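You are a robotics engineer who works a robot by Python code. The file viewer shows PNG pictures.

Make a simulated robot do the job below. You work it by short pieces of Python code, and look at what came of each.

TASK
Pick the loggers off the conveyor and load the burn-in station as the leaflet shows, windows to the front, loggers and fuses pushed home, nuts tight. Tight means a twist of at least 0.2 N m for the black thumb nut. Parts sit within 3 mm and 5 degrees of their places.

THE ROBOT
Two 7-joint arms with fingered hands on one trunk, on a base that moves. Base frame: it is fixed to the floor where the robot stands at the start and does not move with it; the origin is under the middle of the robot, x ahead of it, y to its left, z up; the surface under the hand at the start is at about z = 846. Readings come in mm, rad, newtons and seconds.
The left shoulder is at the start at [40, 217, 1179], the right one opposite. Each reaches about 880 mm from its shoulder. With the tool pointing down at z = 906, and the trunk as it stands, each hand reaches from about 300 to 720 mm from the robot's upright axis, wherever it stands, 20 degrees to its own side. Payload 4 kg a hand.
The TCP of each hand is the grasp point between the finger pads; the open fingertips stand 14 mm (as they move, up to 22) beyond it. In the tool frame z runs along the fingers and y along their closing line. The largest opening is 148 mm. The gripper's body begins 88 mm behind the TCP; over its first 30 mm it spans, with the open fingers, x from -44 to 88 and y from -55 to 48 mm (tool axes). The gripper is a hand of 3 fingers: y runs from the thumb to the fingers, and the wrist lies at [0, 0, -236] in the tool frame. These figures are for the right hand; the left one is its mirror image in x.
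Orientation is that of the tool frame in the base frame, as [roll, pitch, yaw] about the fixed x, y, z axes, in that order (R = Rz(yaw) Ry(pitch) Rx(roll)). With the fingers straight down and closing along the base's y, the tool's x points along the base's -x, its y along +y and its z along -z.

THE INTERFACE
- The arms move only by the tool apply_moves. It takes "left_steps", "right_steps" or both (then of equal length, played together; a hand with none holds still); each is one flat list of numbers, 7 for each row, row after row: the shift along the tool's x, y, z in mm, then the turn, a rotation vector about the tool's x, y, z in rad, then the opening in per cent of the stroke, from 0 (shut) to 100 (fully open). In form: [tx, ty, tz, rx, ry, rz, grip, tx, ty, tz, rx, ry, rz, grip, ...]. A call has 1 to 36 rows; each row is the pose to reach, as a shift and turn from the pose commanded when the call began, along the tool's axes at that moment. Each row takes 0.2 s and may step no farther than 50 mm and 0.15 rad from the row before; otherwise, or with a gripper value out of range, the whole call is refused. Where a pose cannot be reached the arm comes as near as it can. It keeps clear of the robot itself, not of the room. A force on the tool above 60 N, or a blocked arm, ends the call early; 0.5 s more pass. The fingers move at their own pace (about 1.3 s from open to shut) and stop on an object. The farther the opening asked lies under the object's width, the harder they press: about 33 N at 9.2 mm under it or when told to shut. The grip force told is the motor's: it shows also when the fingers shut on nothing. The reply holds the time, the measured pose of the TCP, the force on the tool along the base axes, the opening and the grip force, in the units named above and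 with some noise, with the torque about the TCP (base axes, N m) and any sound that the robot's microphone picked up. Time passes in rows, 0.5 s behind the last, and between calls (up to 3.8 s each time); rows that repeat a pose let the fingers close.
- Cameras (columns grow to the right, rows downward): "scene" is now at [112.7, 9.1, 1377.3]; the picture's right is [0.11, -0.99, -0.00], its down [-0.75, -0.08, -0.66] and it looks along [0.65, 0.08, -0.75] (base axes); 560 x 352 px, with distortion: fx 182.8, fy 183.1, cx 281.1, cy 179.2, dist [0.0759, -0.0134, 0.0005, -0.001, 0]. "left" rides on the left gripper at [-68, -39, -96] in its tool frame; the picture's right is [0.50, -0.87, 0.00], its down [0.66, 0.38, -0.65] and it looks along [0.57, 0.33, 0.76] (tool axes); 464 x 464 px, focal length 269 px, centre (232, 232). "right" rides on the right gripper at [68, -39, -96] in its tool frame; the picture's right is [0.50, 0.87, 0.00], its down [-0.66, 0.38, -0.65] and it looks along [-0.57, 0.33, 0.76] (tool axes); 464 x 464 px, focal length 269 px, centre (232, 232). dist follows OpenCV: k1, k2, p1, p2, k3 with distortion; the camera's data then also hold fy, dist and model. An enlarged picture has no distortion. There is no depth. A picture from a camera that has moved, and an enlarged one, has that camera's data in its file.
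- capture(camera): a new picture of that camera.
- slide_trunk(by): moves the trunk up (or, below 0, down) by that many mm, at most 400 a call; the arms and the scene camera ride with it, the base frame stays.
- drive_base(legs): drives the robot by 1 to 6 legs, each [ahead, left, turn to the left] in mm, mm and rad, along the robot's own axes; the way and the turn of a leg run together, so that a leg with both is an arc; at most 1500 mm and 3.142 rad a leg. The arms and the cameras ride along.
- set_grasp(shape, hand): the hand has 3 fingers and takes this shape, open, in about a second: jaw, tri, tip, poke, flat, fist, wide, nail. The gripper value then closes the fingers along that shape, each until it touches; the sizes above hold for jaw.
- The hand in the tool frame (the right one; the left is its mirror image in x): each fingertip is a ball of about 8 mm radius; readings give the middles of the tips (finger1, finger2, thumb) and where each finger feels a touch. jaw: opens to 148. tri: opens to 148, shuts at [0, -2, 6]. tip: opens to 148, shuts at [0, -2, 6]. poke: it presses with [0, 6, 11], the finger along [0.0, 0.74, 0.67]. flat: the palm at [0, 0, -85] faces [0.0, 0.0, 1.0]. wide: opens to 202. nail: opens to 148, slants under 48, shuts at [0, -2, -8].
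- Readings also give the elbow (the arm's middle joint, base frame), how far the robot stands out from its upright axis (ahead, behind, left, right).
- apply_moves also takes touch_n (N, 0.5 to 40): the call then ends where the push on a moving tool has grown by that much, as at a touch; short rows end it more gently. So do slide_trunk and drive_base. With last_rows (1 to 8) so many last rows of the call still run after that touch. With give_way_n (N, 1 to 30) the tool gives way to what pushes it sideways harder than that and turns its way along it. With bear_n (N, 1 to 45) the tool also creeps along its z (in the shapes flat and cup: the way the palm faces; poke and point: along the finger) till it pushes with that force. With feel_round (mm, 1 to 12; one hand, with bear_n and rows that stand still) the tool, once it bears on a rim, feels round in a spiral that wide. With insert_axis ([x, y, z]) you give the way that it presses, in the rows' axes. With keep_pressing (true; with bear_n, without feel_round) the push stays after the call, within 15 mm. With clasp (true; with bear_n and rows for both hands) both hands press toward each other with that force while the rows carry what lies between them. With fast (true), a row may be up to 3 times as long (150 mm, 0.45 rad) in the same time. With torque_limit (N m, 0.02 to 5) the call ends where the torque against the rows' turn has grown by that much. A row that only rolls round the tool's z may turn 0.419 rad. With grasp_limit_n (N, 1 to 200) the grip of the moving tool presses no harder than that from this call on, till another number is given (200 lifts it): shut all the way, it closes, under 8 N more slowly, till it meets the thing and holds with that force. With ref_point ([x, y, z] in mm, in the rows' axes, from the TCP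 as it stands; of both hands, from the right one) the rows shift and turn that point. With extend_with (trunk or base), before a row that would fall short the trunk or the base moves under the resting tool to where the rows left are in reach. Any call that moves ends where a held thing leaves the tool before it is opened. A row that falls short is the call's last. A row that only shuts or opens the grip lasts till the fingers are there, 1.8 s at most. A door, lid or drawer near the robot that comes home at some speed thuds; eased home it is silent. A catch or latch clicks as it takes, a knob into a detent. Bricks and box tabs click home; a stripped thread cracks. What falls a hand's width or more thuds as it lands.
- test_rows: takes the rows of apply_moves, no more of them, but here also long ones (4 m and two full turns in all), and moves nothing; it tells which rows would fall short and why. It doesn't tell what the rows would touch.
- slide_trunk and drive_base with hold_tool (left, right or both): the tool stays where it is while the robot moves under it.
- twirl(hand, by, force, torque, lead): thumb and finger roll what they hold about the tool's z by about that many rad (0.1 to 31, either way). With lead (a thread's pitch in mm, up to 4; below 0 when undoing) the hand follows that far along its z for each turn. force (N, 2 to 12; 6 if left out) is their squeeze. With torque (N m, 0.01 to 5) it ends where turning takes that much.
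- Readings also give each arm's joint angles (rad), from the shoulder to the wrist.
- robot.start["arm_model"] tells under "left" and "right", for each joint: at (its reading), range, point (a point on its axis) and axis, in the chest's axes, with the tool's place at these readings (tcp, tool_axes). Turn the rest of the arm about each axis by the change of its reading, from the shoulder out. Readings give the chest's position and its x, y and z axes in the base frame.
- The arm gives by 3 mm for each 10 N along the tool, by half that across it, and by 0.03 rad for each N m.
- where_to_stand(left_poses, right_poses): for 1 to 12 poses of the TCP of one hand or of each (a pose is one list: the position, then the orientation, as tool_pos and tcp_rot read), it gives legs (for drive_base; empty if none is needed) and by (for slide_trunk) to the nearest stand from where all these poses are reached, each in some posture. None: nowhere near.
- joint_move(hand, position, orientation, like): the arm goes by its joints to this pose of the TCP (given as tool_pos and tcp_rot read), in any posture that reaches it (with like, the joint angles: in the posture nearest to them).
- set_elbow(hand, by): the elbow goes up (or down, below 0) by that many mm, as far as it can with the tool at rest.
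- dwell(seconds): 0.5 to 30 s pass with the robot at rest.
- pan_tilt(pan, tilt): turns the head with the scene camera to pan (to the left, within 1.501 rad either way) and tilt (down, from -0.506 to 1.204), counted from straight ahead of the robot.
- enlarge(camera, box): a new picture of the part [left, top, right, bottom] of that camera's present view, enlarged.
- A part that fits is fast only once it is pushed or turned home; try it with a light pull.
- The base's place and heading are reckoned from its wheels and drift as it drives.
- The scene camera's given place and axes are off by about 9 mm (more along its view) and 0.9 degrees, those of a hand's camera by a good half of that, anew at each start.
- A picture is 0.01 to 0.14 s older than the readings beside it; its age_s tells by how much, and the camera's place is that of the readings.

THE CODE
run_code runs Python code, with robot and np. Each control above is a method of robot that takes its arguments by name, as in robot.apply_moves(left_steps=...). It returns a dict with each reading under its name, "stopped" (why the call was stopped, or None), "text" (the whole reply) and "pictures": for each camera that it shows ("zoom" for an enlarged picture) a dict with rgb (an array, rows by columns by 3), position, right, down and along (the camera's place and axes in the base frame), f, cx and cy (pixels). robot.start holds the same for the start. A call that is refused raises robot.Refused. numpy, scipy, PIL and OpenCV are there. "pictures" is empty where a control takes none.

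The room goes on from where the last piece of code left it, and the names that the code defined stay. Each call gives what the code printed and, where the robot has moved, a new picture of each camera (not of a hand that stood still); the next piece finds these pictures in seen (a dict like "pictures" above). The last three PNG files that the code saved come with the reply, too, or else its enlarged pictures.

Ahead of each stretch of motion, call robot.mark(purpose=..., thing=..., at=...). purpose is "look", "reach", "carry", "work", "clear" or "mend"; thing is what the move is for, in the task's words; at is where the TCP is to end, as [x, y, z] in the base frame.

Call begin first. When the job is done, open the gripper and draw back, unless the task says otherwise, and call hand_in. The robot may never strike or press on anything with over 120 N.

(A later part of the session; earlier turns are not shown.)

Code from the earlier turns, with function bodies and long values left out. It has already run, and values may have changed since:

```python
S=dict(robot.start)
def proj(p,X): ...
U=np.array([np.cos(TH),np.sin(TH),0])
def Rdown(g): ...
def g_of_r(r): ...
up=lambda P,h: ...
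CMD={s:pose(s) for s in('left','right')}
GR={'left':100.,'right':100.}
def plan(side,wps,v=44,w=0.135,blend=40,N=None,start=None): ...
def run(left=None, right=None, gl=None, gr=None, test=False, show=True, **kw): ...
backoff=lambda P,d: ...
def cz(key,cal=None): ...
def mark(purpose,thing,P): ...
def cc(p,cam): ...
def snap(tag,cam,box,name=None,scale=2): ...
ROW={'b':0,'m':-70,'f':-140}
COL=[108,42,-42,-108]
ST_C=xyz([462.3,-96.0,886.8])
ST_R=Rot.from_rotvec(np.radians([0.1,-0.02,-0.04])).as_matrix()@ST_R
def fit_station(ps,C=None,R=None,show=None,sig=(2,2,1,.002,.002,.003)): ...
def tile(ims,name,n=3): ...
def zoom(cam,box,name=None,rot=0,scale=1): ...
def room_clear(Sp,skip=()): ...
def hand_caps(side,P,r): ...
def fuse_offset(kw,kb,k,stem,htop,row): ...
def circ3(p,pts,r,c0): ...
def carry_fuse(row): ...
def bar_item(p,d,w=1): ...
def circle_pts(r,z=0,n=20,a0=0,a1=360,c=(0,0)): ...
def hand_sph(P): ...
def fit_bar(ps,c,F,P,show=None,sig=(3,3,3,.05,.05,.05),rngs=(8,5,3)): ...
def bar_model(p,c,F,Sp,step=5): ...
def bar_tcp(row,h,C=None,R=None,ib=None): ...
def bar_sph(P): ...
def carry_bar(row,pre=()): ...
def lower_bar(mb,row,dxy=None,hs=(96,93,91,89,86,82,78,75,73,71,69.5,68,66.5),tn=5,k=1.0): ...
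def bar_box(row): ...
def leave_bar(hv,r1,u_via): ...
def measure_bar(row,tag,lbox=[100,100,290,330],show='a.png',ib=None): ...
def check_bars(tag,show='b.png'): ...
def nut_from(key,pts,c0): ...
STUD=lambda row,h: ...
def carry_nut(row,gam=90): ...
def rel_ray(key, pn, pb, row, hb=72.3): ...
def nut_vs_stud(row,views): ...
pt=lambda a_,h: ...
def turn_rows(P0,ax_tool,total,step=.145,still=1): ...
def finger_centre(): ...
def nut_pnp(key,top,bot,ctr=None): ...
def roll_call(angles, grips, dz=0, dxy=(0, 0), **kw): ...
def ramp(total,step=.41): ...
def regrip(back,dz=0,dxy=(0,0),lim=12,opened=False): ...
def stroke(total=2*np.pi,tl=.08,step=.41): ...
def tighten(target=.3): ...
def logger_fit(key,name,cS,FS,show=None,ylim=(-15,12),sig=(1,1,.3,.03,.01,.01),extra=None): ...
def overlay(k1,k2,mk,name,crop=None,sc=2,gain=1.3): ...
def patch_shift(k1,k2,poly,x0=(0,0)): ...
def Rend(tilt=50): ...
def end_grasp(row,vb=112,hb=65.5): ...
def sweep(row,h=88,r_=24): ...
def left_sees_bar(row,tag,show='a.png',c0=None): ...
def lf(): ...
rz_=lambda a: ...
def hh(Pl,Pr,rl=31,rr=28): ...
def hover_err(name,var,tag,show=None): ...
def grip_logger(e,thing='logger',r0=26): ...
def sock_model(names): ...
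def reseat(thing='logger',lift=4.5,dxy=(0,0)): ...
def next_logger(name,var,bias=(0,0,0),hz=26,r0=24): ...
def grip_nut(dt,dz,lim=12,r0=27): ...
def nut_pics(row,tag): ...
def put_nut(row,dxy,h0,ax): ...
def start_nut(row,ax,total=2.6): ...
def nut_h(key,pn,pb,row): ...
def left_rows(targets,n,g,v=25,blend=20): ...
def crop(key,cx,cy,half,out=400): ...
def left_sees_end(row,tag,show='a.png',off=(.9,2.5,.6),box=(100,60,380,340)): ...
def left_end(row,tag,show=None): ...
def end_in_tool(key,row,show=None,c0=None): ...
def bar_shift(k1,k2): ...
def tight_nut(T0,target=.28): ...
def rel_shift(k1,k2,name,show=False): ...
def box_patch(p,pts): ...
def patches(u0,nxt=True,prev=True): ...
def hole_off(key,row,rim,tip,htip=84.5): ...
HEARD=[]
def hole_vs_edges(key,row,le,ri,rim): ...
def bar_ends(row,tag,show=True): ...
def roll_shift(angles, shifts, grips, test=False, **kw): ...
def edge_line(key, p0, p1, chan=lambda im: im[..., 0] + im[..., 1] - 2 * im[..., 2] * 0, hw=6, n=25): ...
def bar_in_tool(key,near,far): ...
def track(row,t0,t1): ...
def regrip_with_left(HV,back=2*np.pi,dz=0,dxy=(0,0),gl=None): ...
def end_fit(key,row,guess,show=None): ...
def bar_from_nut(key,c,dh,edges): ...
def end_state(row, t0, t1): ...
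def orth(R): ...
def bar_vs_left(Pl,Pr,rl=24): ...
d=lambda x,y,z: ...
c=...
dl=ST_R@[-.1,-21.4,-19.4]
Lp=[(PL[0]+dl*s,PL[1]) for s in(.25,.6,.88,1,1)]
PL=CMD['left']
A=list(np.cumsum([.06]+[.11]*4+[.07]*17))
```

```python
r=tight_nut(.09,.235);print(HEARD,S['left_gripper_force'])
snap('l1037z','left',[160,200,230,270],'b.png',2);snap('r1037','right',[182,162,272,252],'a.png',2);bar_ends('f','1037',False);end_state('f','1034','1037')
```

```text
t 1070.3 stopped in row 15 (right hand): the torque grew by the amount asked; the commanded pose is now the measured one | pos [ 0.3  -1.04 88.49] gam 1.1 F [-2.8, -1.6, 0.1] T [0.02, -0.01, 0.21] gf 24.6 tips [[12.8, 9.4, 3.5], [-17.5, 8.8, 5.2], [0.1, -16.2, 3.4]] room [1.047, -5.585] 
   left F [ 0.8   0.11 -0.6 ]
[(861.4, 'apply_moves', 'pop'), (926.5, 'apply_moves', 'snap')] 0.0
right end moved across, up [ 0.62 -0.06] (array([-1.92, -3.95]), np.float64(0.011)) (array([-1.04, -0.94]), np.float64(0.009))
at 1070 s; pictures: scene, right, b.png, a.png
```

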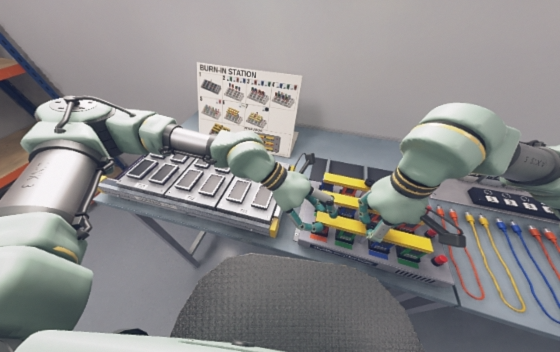

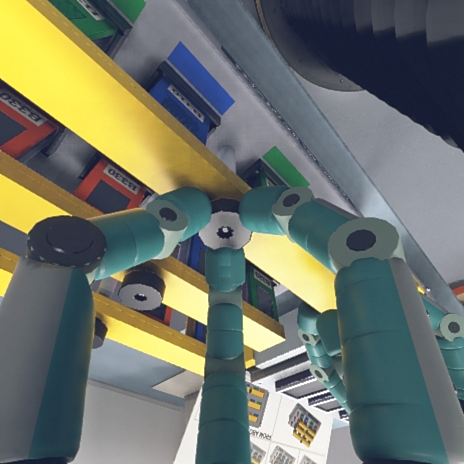

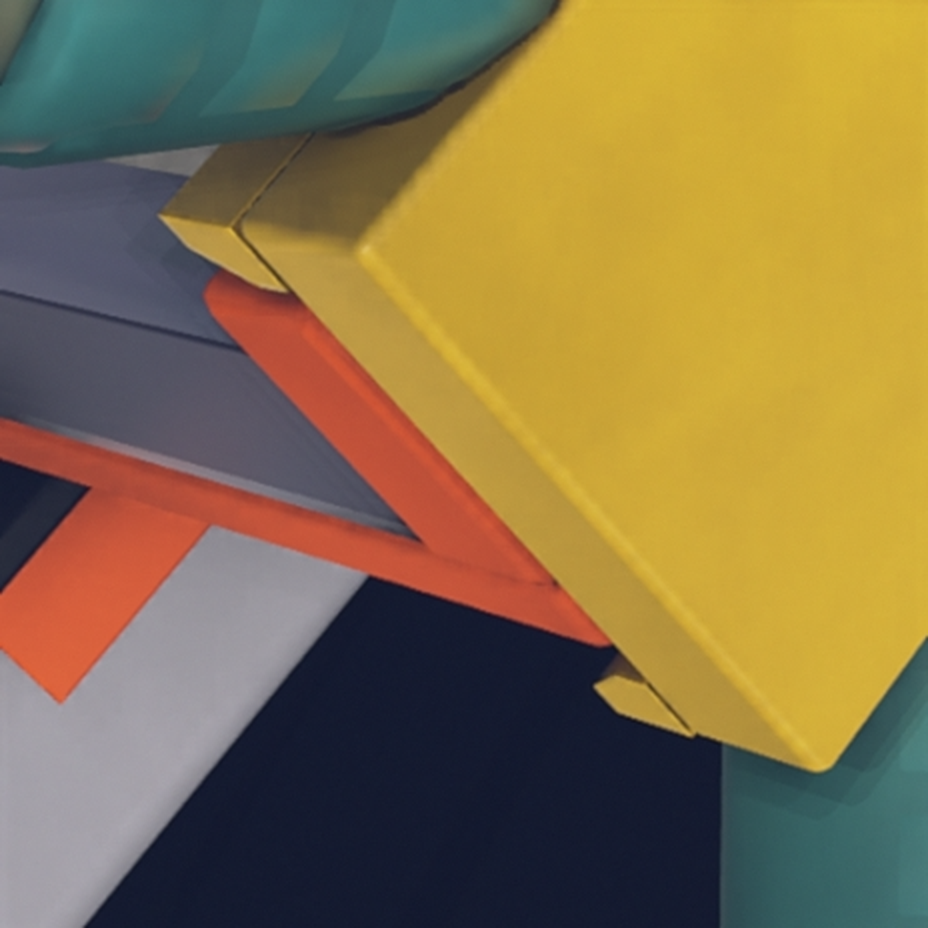

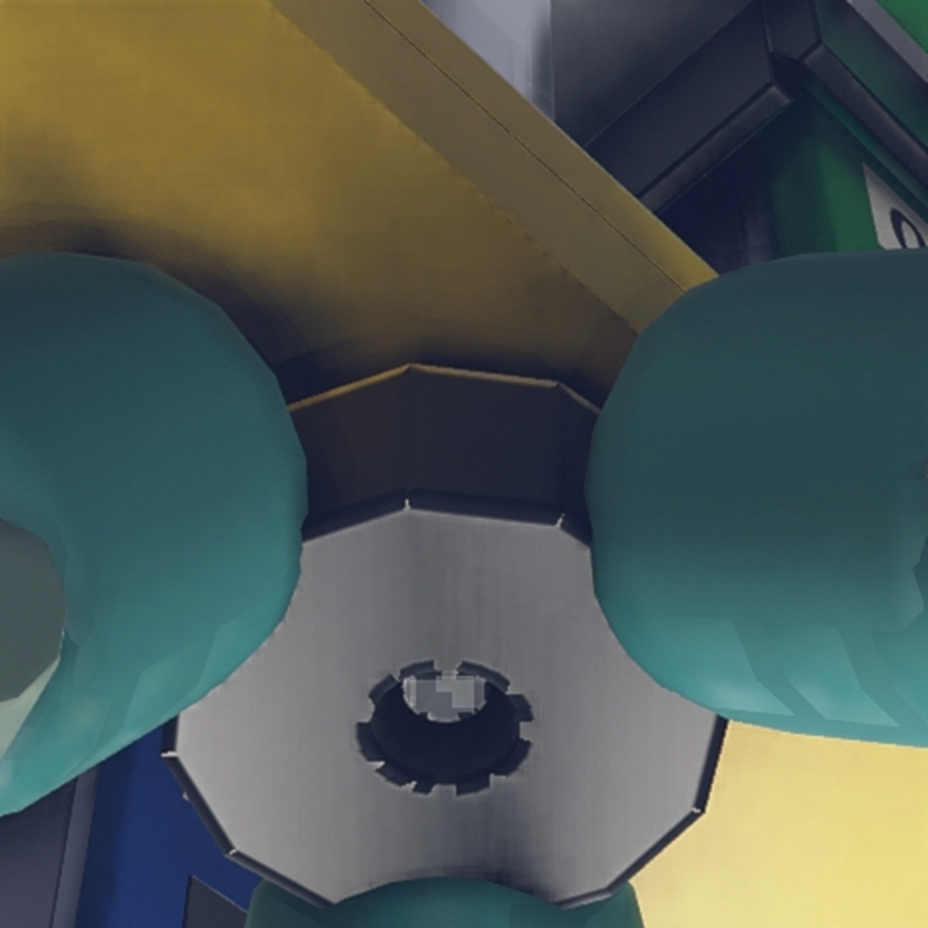

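```python
A=list(np.arange(1,7)*.05);r=roll_call(A,[0]*len(A),torque_limit=.11)
print('left F',ST_R.T@np.array(S['left_ft_force']),S['left_gripper_force'],HEARD)
snap('l1038z','left',[160,200,230,270],'b.png',2);snap('r1038','right',[182,162,272,252],'a.png',2);bar_ends('f','1038',False);end_state('f','1034','1038')
```

```text
t 1071.9 None | pos [-1.72 -0.44 88.79] gam -15.7 F [-3.6, -0.7, 1.3] T [0.01, -0.02, 0.27] gf 23.9 tips [[13.0, 8.1, 4.4], [-16.3, 10.6, 5.2], [0.1, -16.2, 3.4]] room [0.698, -5.934] 
left F [ 1.24 -0.4  -0.3 ] 0.1 [(861.4, 'apply_moves', 'pop'), (926.5, 'apply_moves', 'snap')]
right end moved across, up [  4.96 -20.44] (array([-69.98,  12.78]), np.float64(0.453)) (array([-0.98, -1.63]), np.float64(0.004))
at 1072 s; pictures: scene, right, b.png, a.png
```

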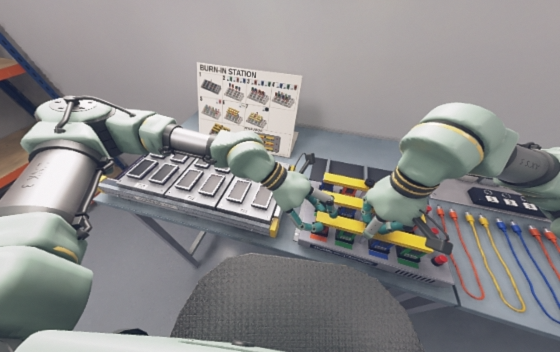

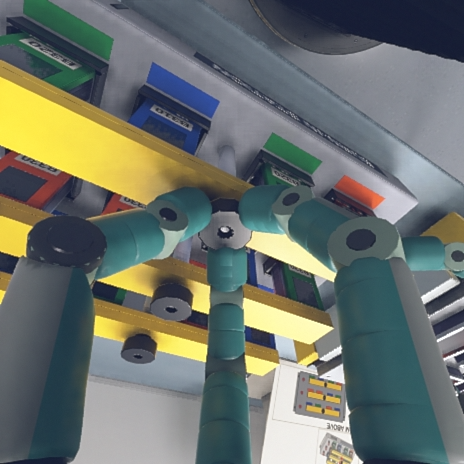

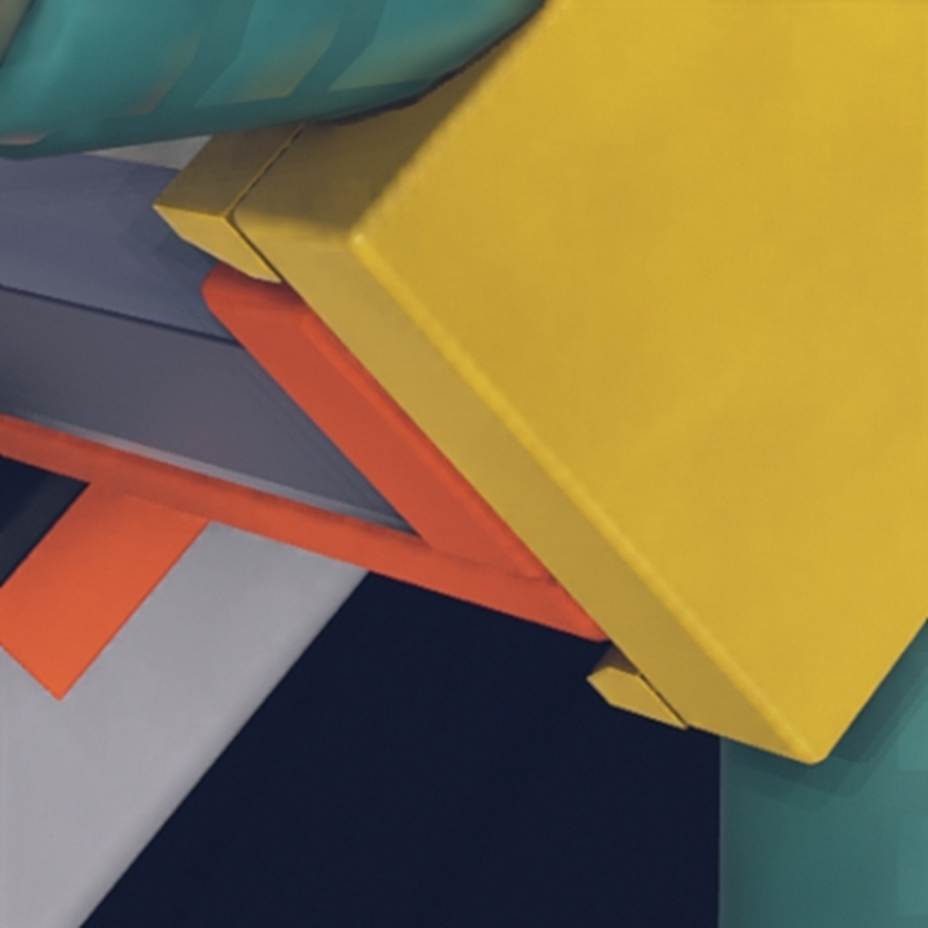

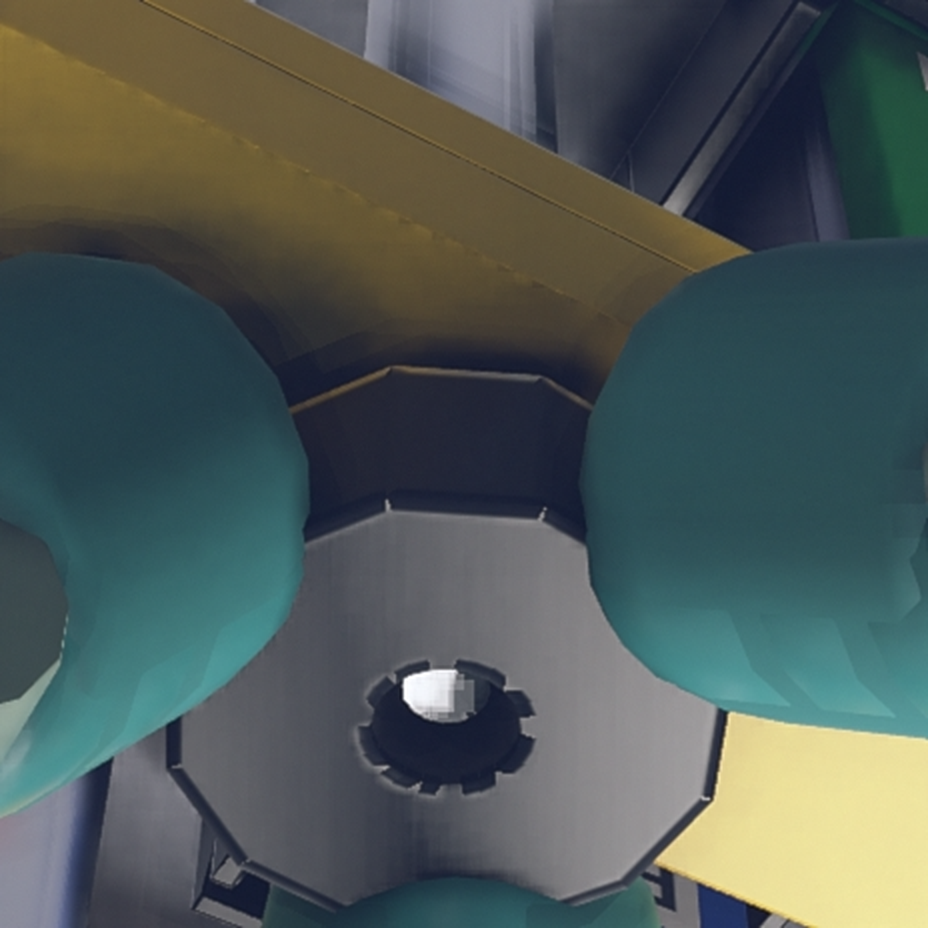

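```python
A=[.042,.084,.125];r=roll_call(A,[0]*len(A),torque_limit=.06)
print('left F',ST_R.T@np.array(S['left_ft_force']),S['left_gripper_force'],HEARD)
snap('l1039z','left',[160,200,230,270],'b.png',2);snap('r1039','right',[182,162,272,252],'a.png',2)
```

```text
t 1072.9 None | pos [-1.7  -0.53 88.89] gam -22.7 F [-3.3, 1.0, 0.2] T [0.02, -0.03, 0.33] gf 24.0 tips [[13.8, 8.4, 4.5], [-15.3, 12.2, 5.5], [0.5, -14.7, 3.8]] room [0.698, -5.934] 
left F [ 1.85 -0.34 -0.3 ] 0.1 [(861.4, 'apply_moves', 'pop'), (926.5, 'apply_moves', 'snap')]
at 1073 s; pictures: scene, right, b.png, a.png
```

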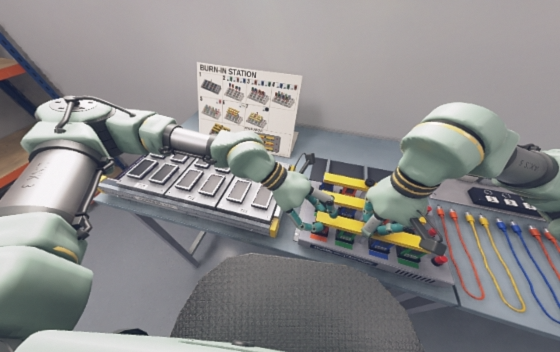

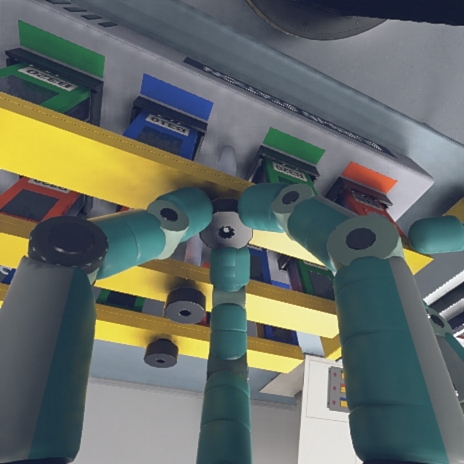

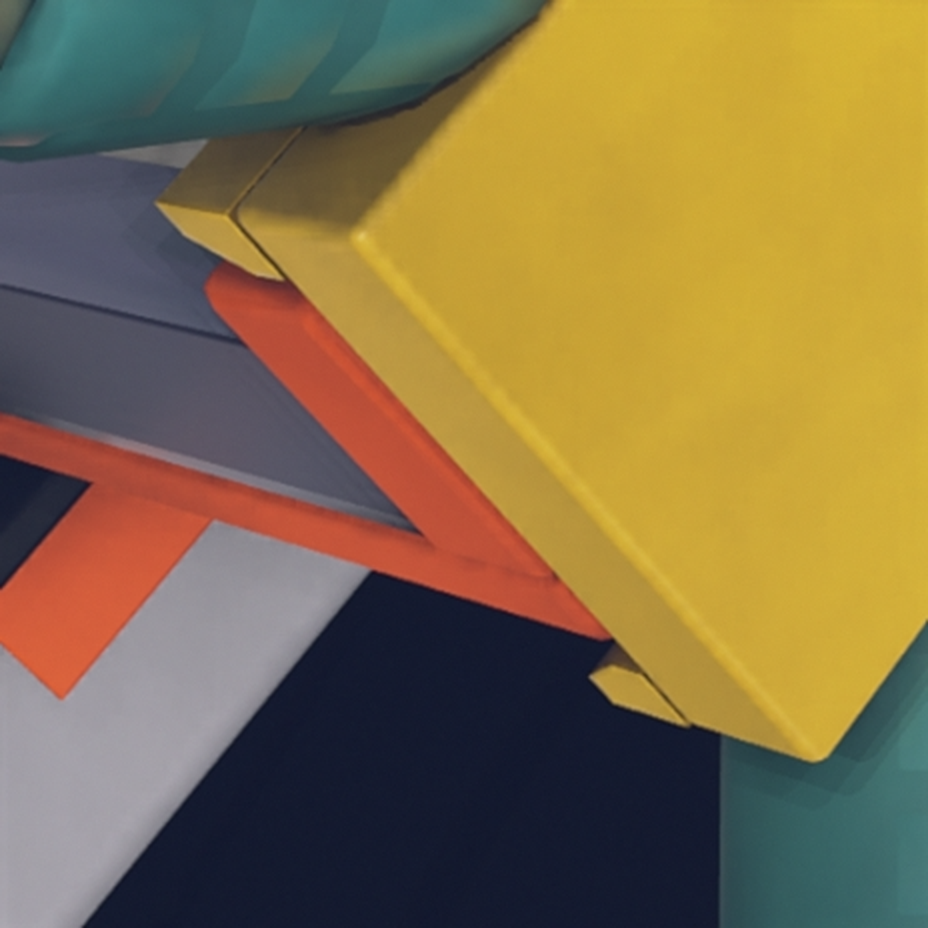

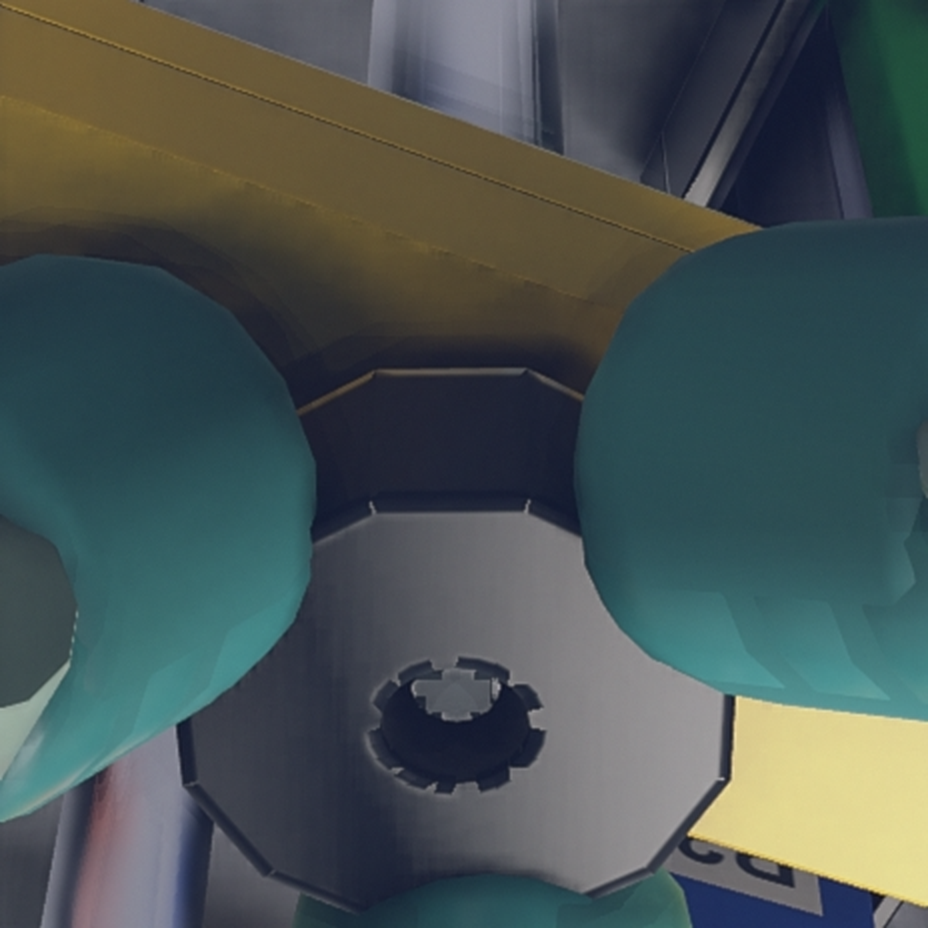

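```python
CMD['right']=(STUD('f',0)+ST_R@[.3,-1.04,88.49],CMD['right'][1]);P0=CMD['right'];PL=CMD['left']
RE_=(P0[0]+ST_R@[-10,-190,150],Rdown(0));LE_=backoff(end_grasp('f'),165);LE_=(LE_[0]+ST_R@[0,25,20],LE_[1])
Rp=[P0,up(P0,.8),up(P0,2),up(P0,9)]+plan('right',[up(P0,60),RE_],start=up(P0,9),v=32,blend=30)
Lp=[PL]*4+plan('left',[(PL[0]+ST_R@[0,30,30],PL[1]),LE_],v=28,blend=12)
n=max(len(Rp),len(Lp));Rp+=[Rp[-1]]*(n-len(Rp));Lp+=[Lp[-1]]*(n-len(Lp))
GLs=[GR['left']]*2+[g_of_r(31)]*6+[50];GRs=[g_of_r(28)]*7+[50]
print(n,min(hh(a,b,45,45) for a,b in zip(Lp,Rp)),[room_clear(hand_caps('left',P,31 if i<8 else 45))[1] for i,P in enumerate(Lp)],[room_clear(hand_caps('right',P,28 if i<7 else 45))[1] for i,P in enumerate(Rp)])
rt=run(Lp,Rp,GLs,GRs,test=True)
if 'every row' in rt['text']:
    mark('clear','black thumb nut',RE_);r=run(Lp,Rp,GLs,GRs);print(HEARD)
    snap('s1040','scene',[285,150,465,295],'a.png',2);check_bars('1040')
```

```text
14 46.0 [3, 3, 3, 3, 3, 15, 41, 68, 87, 95, 108, 119, 123, 123] [1, 1, 1, 1, 6, 28, 53, 71, 91, 113, 126, 140, 151, 155]
every row is in reach
t 1078.5 stopped: None
  left [ 352.9   74.9 1090.8] err [ 0.59  0.89 -1.49] [-0.22 -0.01 -0.65] F [-1.1, -0.3, -0.2] T [0.01, 0.01, 0.01] op 74.1 gf 0.0 tips [[-39.3, 21.8, 5.8], [38.5, 22.1, 5.2], [-0.2, -44.7, 5.5]]
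  right [ 227.8 -357.2 1127.4] err [-0.44  2.26  2.43] [-0.21  0.11  0.02] F [-0.2, -0.3, 0.5] T [-0.03, 0.01, -0.01] op 73.8 gf 0.1 tips [[39.5, 21.7, 6.3], [-38.9, 21.7, 5.3], [0.7, -45.2, 6.4]]
  + left joints allow a turn about the tool's z of : [1.92, -4.712]
  + right joints allow a turn about the tool's z of : [1.571, -4.538]
[(861.4, 'apply_moves', 'pop'), (926.5, 'apply_moves', 'snap')]
b [-4.96  1.2  77.68] [ 0.76 -0.05  0.12] (0.08, 152, 165)
m [-2.78  1.38 76.52] [0.34 0.05 0.26] (0.07, 160, 165)
f [-2.92  2.59 77.32] [ 0.73 -0.02  0.56] (0.06, 160, 165)
at 1078 s; pictures: scene, right, left, a.png
```

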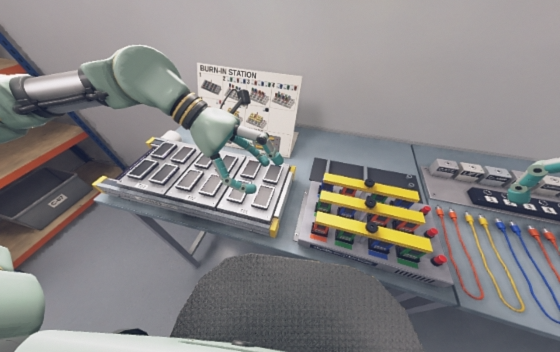

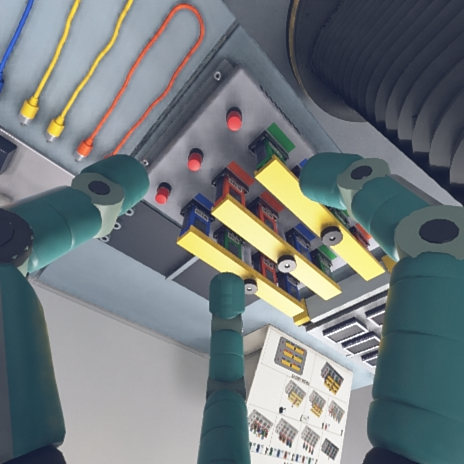

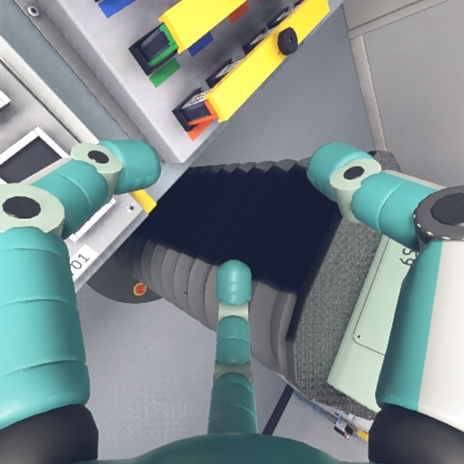

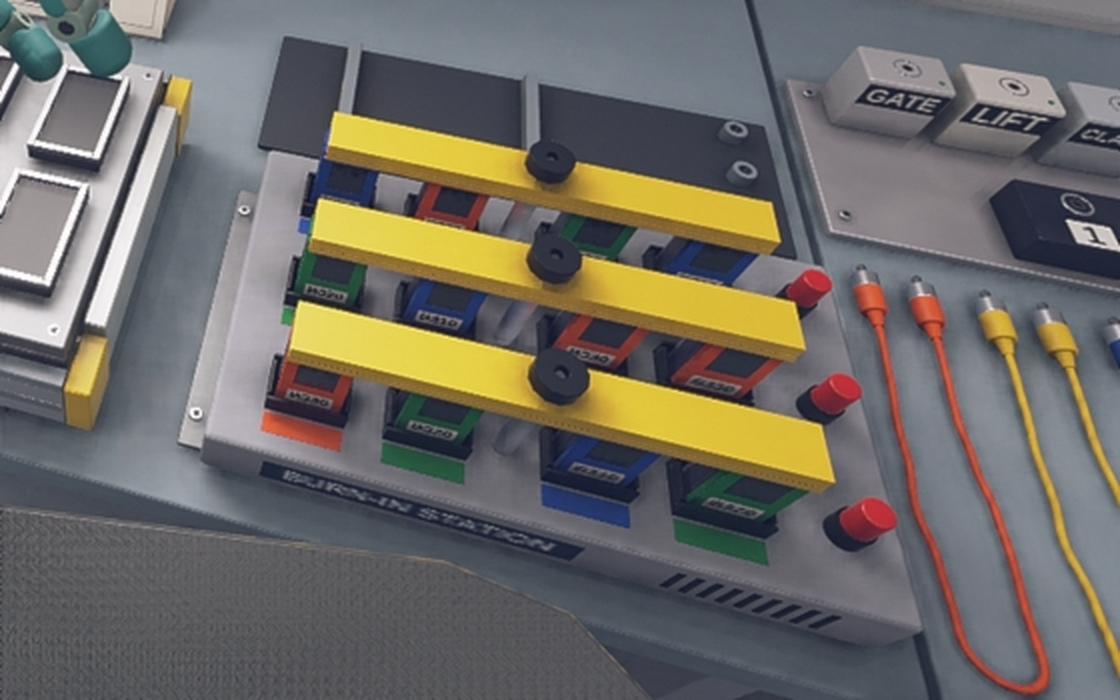

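```python
def seat_shift(k0,k1,name):
    out=[];ps=[]
    for k in(k0,k1):
        p=cz(k);cS,FS,q=FITS.setdefault(k,fit_station([p],ST_C+2*U));ps.append((p,cS,FS))
    def pix(j,X): p,cS,FS=ps[j];return proj(p,cS+np.array(X,float)@FS.T)
    x,y=ROW[name[0]],COL[int(name[1])]
    lab=[(x-10,y-15,13),(x-10,y+15,13),(x-10,y+15,32),(x-10,y-15,32)] if name[0]=='f' else [(x-10,y-15,19),(x-10,y+15,19),(x-10,y+15,36),(x-10,y-15,36)]
    a,b=pix(0,lab),pix(1,lab);exp=(b-a).mean(0);s,res=patch_shift(k0,k1,a,x0=exp)
    c0=np.mean(lab,0);dz=pix(1,[c0+[0,0,1]])[0]-pix(1,[c0])[0]
    return round(float((s-exp)@dz/(dz@dz)),2),float(res)
FITS={}
snap('s1040','scene',[300,168,452,285])
for k0 in('s972','s1007'):
    print(k0,{n:seat_shift(k0,'s1040',n) for n in [r_+str(i) for r_ in 'bmf' for i in range(4)]})
p=cc(robot.capture(camera='scene')['pictures']['scene'],'s');ims=[]
for row in 'bmf':
    u,v=proj(p,STUD(row,80))[0];ims.append(zoom('scene',[u-16,v-10,u+16,v+10])['rgb'])
for u,v in((429,210),(434,234),(439,260)): ims.append(zoom('scene',[u-16,v-10,u+16,v+10])['rgb'])
tile(ims,'a.png',3)
zoom('right',[140,90,400,320],'b.png',0,2);zoom('right',[235,315,365,464],'c.png',0,2)
print(HEARD)
```

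```text
s972 {'b0': (0.5, 0.136), 'b1': (0.6, 0.106), 'b2': (0.53, 0.433), 'b3': (0.31, 0.055), 'm0': (0.13, 0.012), 'm1': (0.1, 0.025), 'm2': (-0.01, 0.164), 'm3': (0.09, 0.009), 'f0': (0.12, 0.019), 'f1': (0.15, 0.031), 'f2': (0.01, 0.033), 'f3': (0.03, 0.016)}
s1007 {'b0': (-0.62, 0.051), 'b1': (-0.23, 0.022), 'b2': (0.61, 0.405), 'b3': (0.1, 0.039), 'm0': (0.04, 0.019), 'm1': (0.06, 0.02), 'm2': (-0.07, 0.146), 'm3': (0.03, 0.007), 'f0': (0.09, 0.018), 'f1': (0.13, 0.009), 'f2': (0.13, 0.017), 'f3': (0.04, 0.032)}
[(861.4, 'apply_moves', 'pop'), (926.5, 'apply_moves', 'snap')]
at 1078 s; pictures: a.png, b.png, c.png
```

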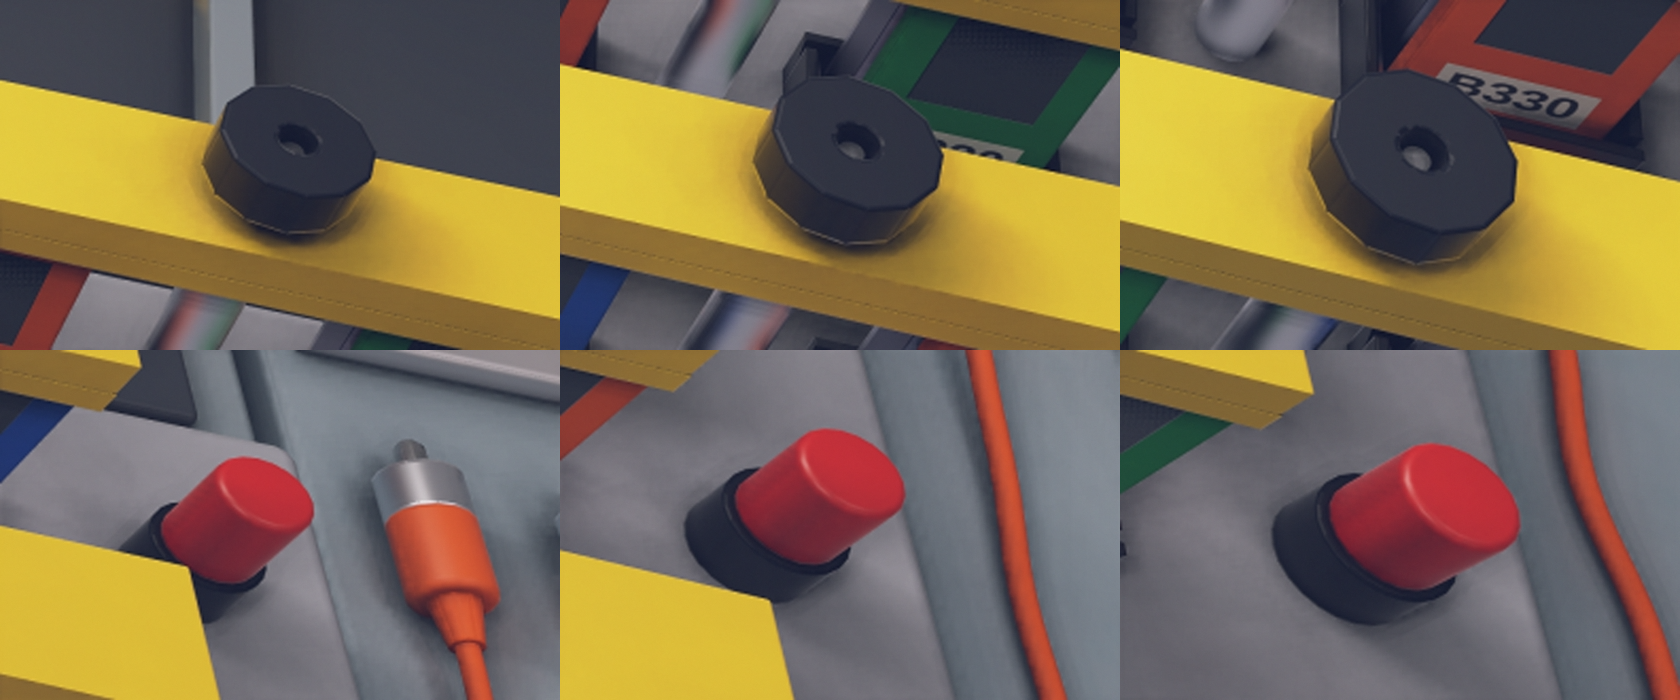

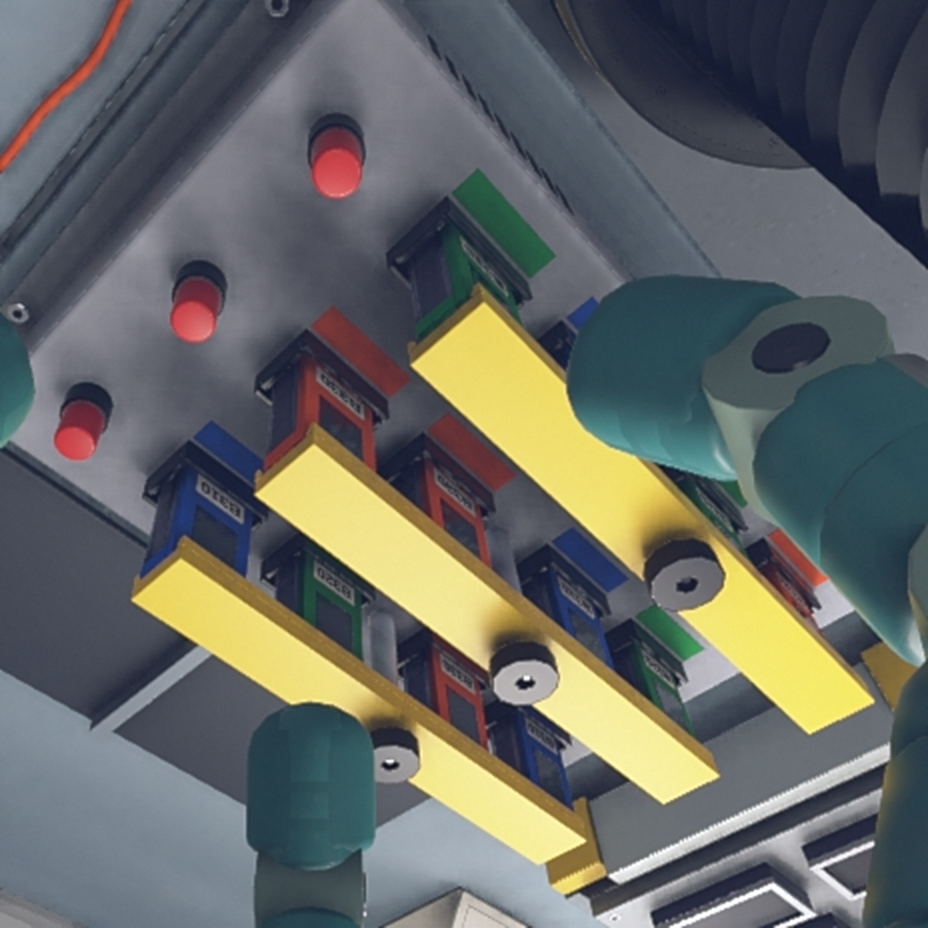

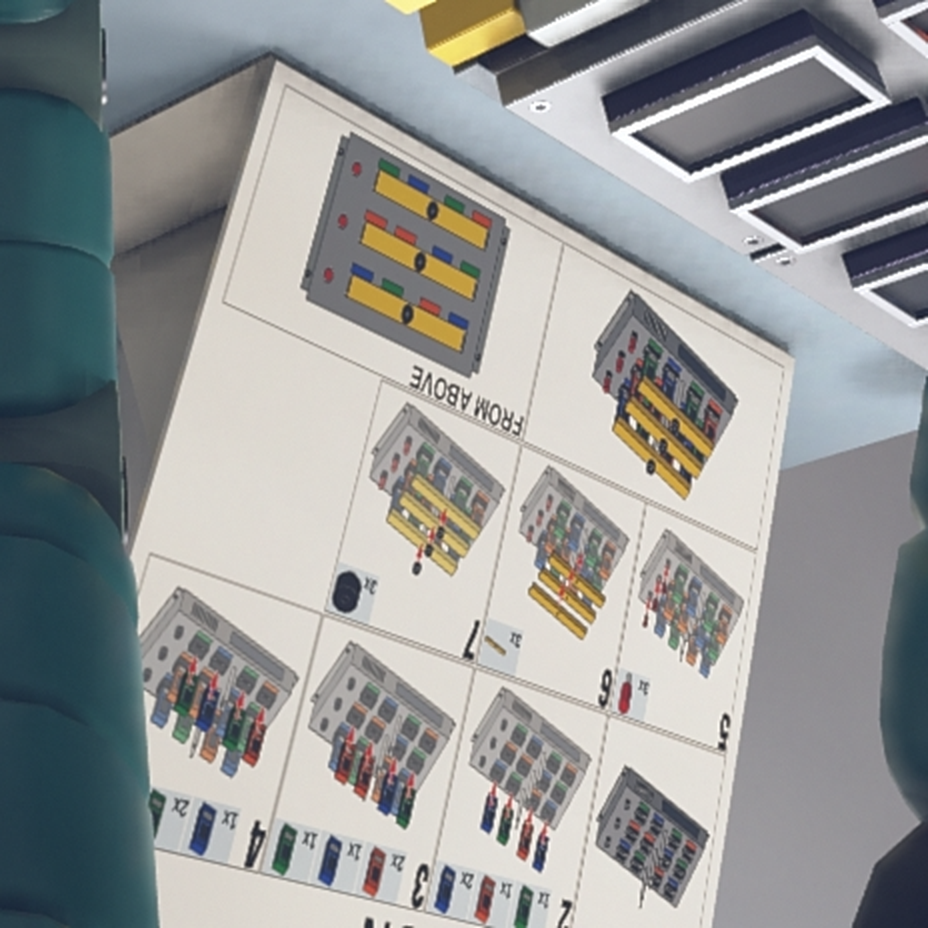

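```python
from PIL import Image
r = robot.capture(camera="scene")
p = r["pictures"]["scene"]
Image.fromarray(np.asarray(p["rgb"]).astype(np.uint8)).resize((1120,704), Image.LANCZOS).save("final_scene.png")
print(r["text"][:1500])
print(p["position"], p["along"])
```

```text
taken
[  84.1   24.2 1371.7] [ 0.66  0.01 -0.75]
at 1078 s; pictures: final_scene.png
```

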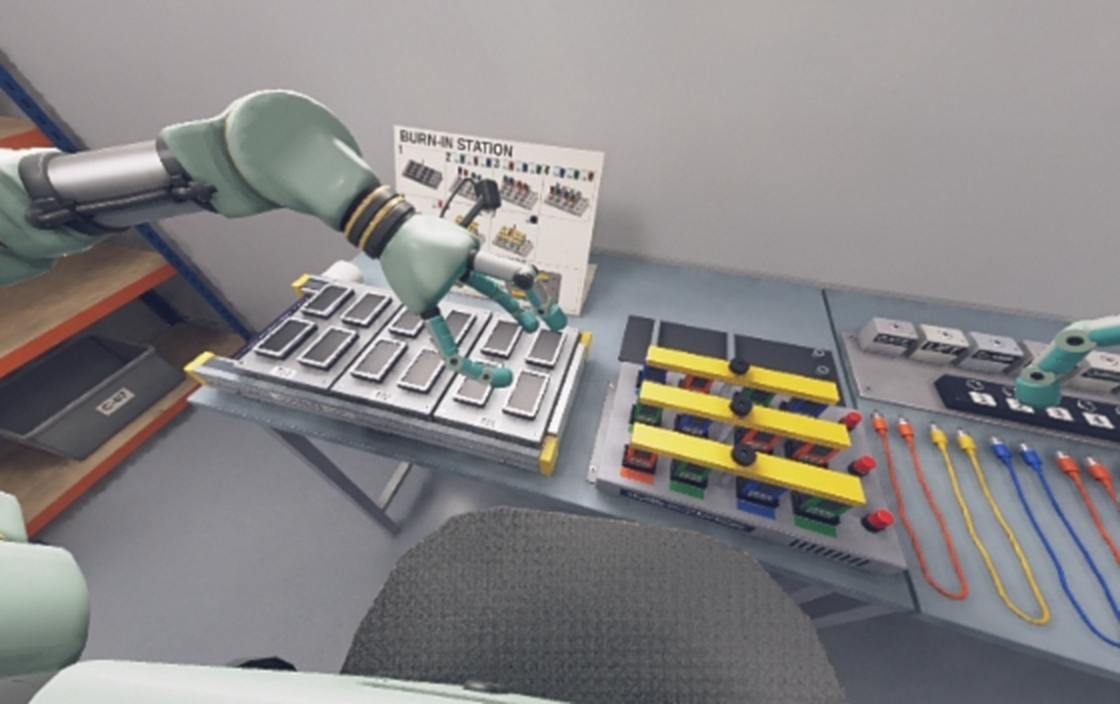

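Request:
hand_in()

```text
Handed in.
```

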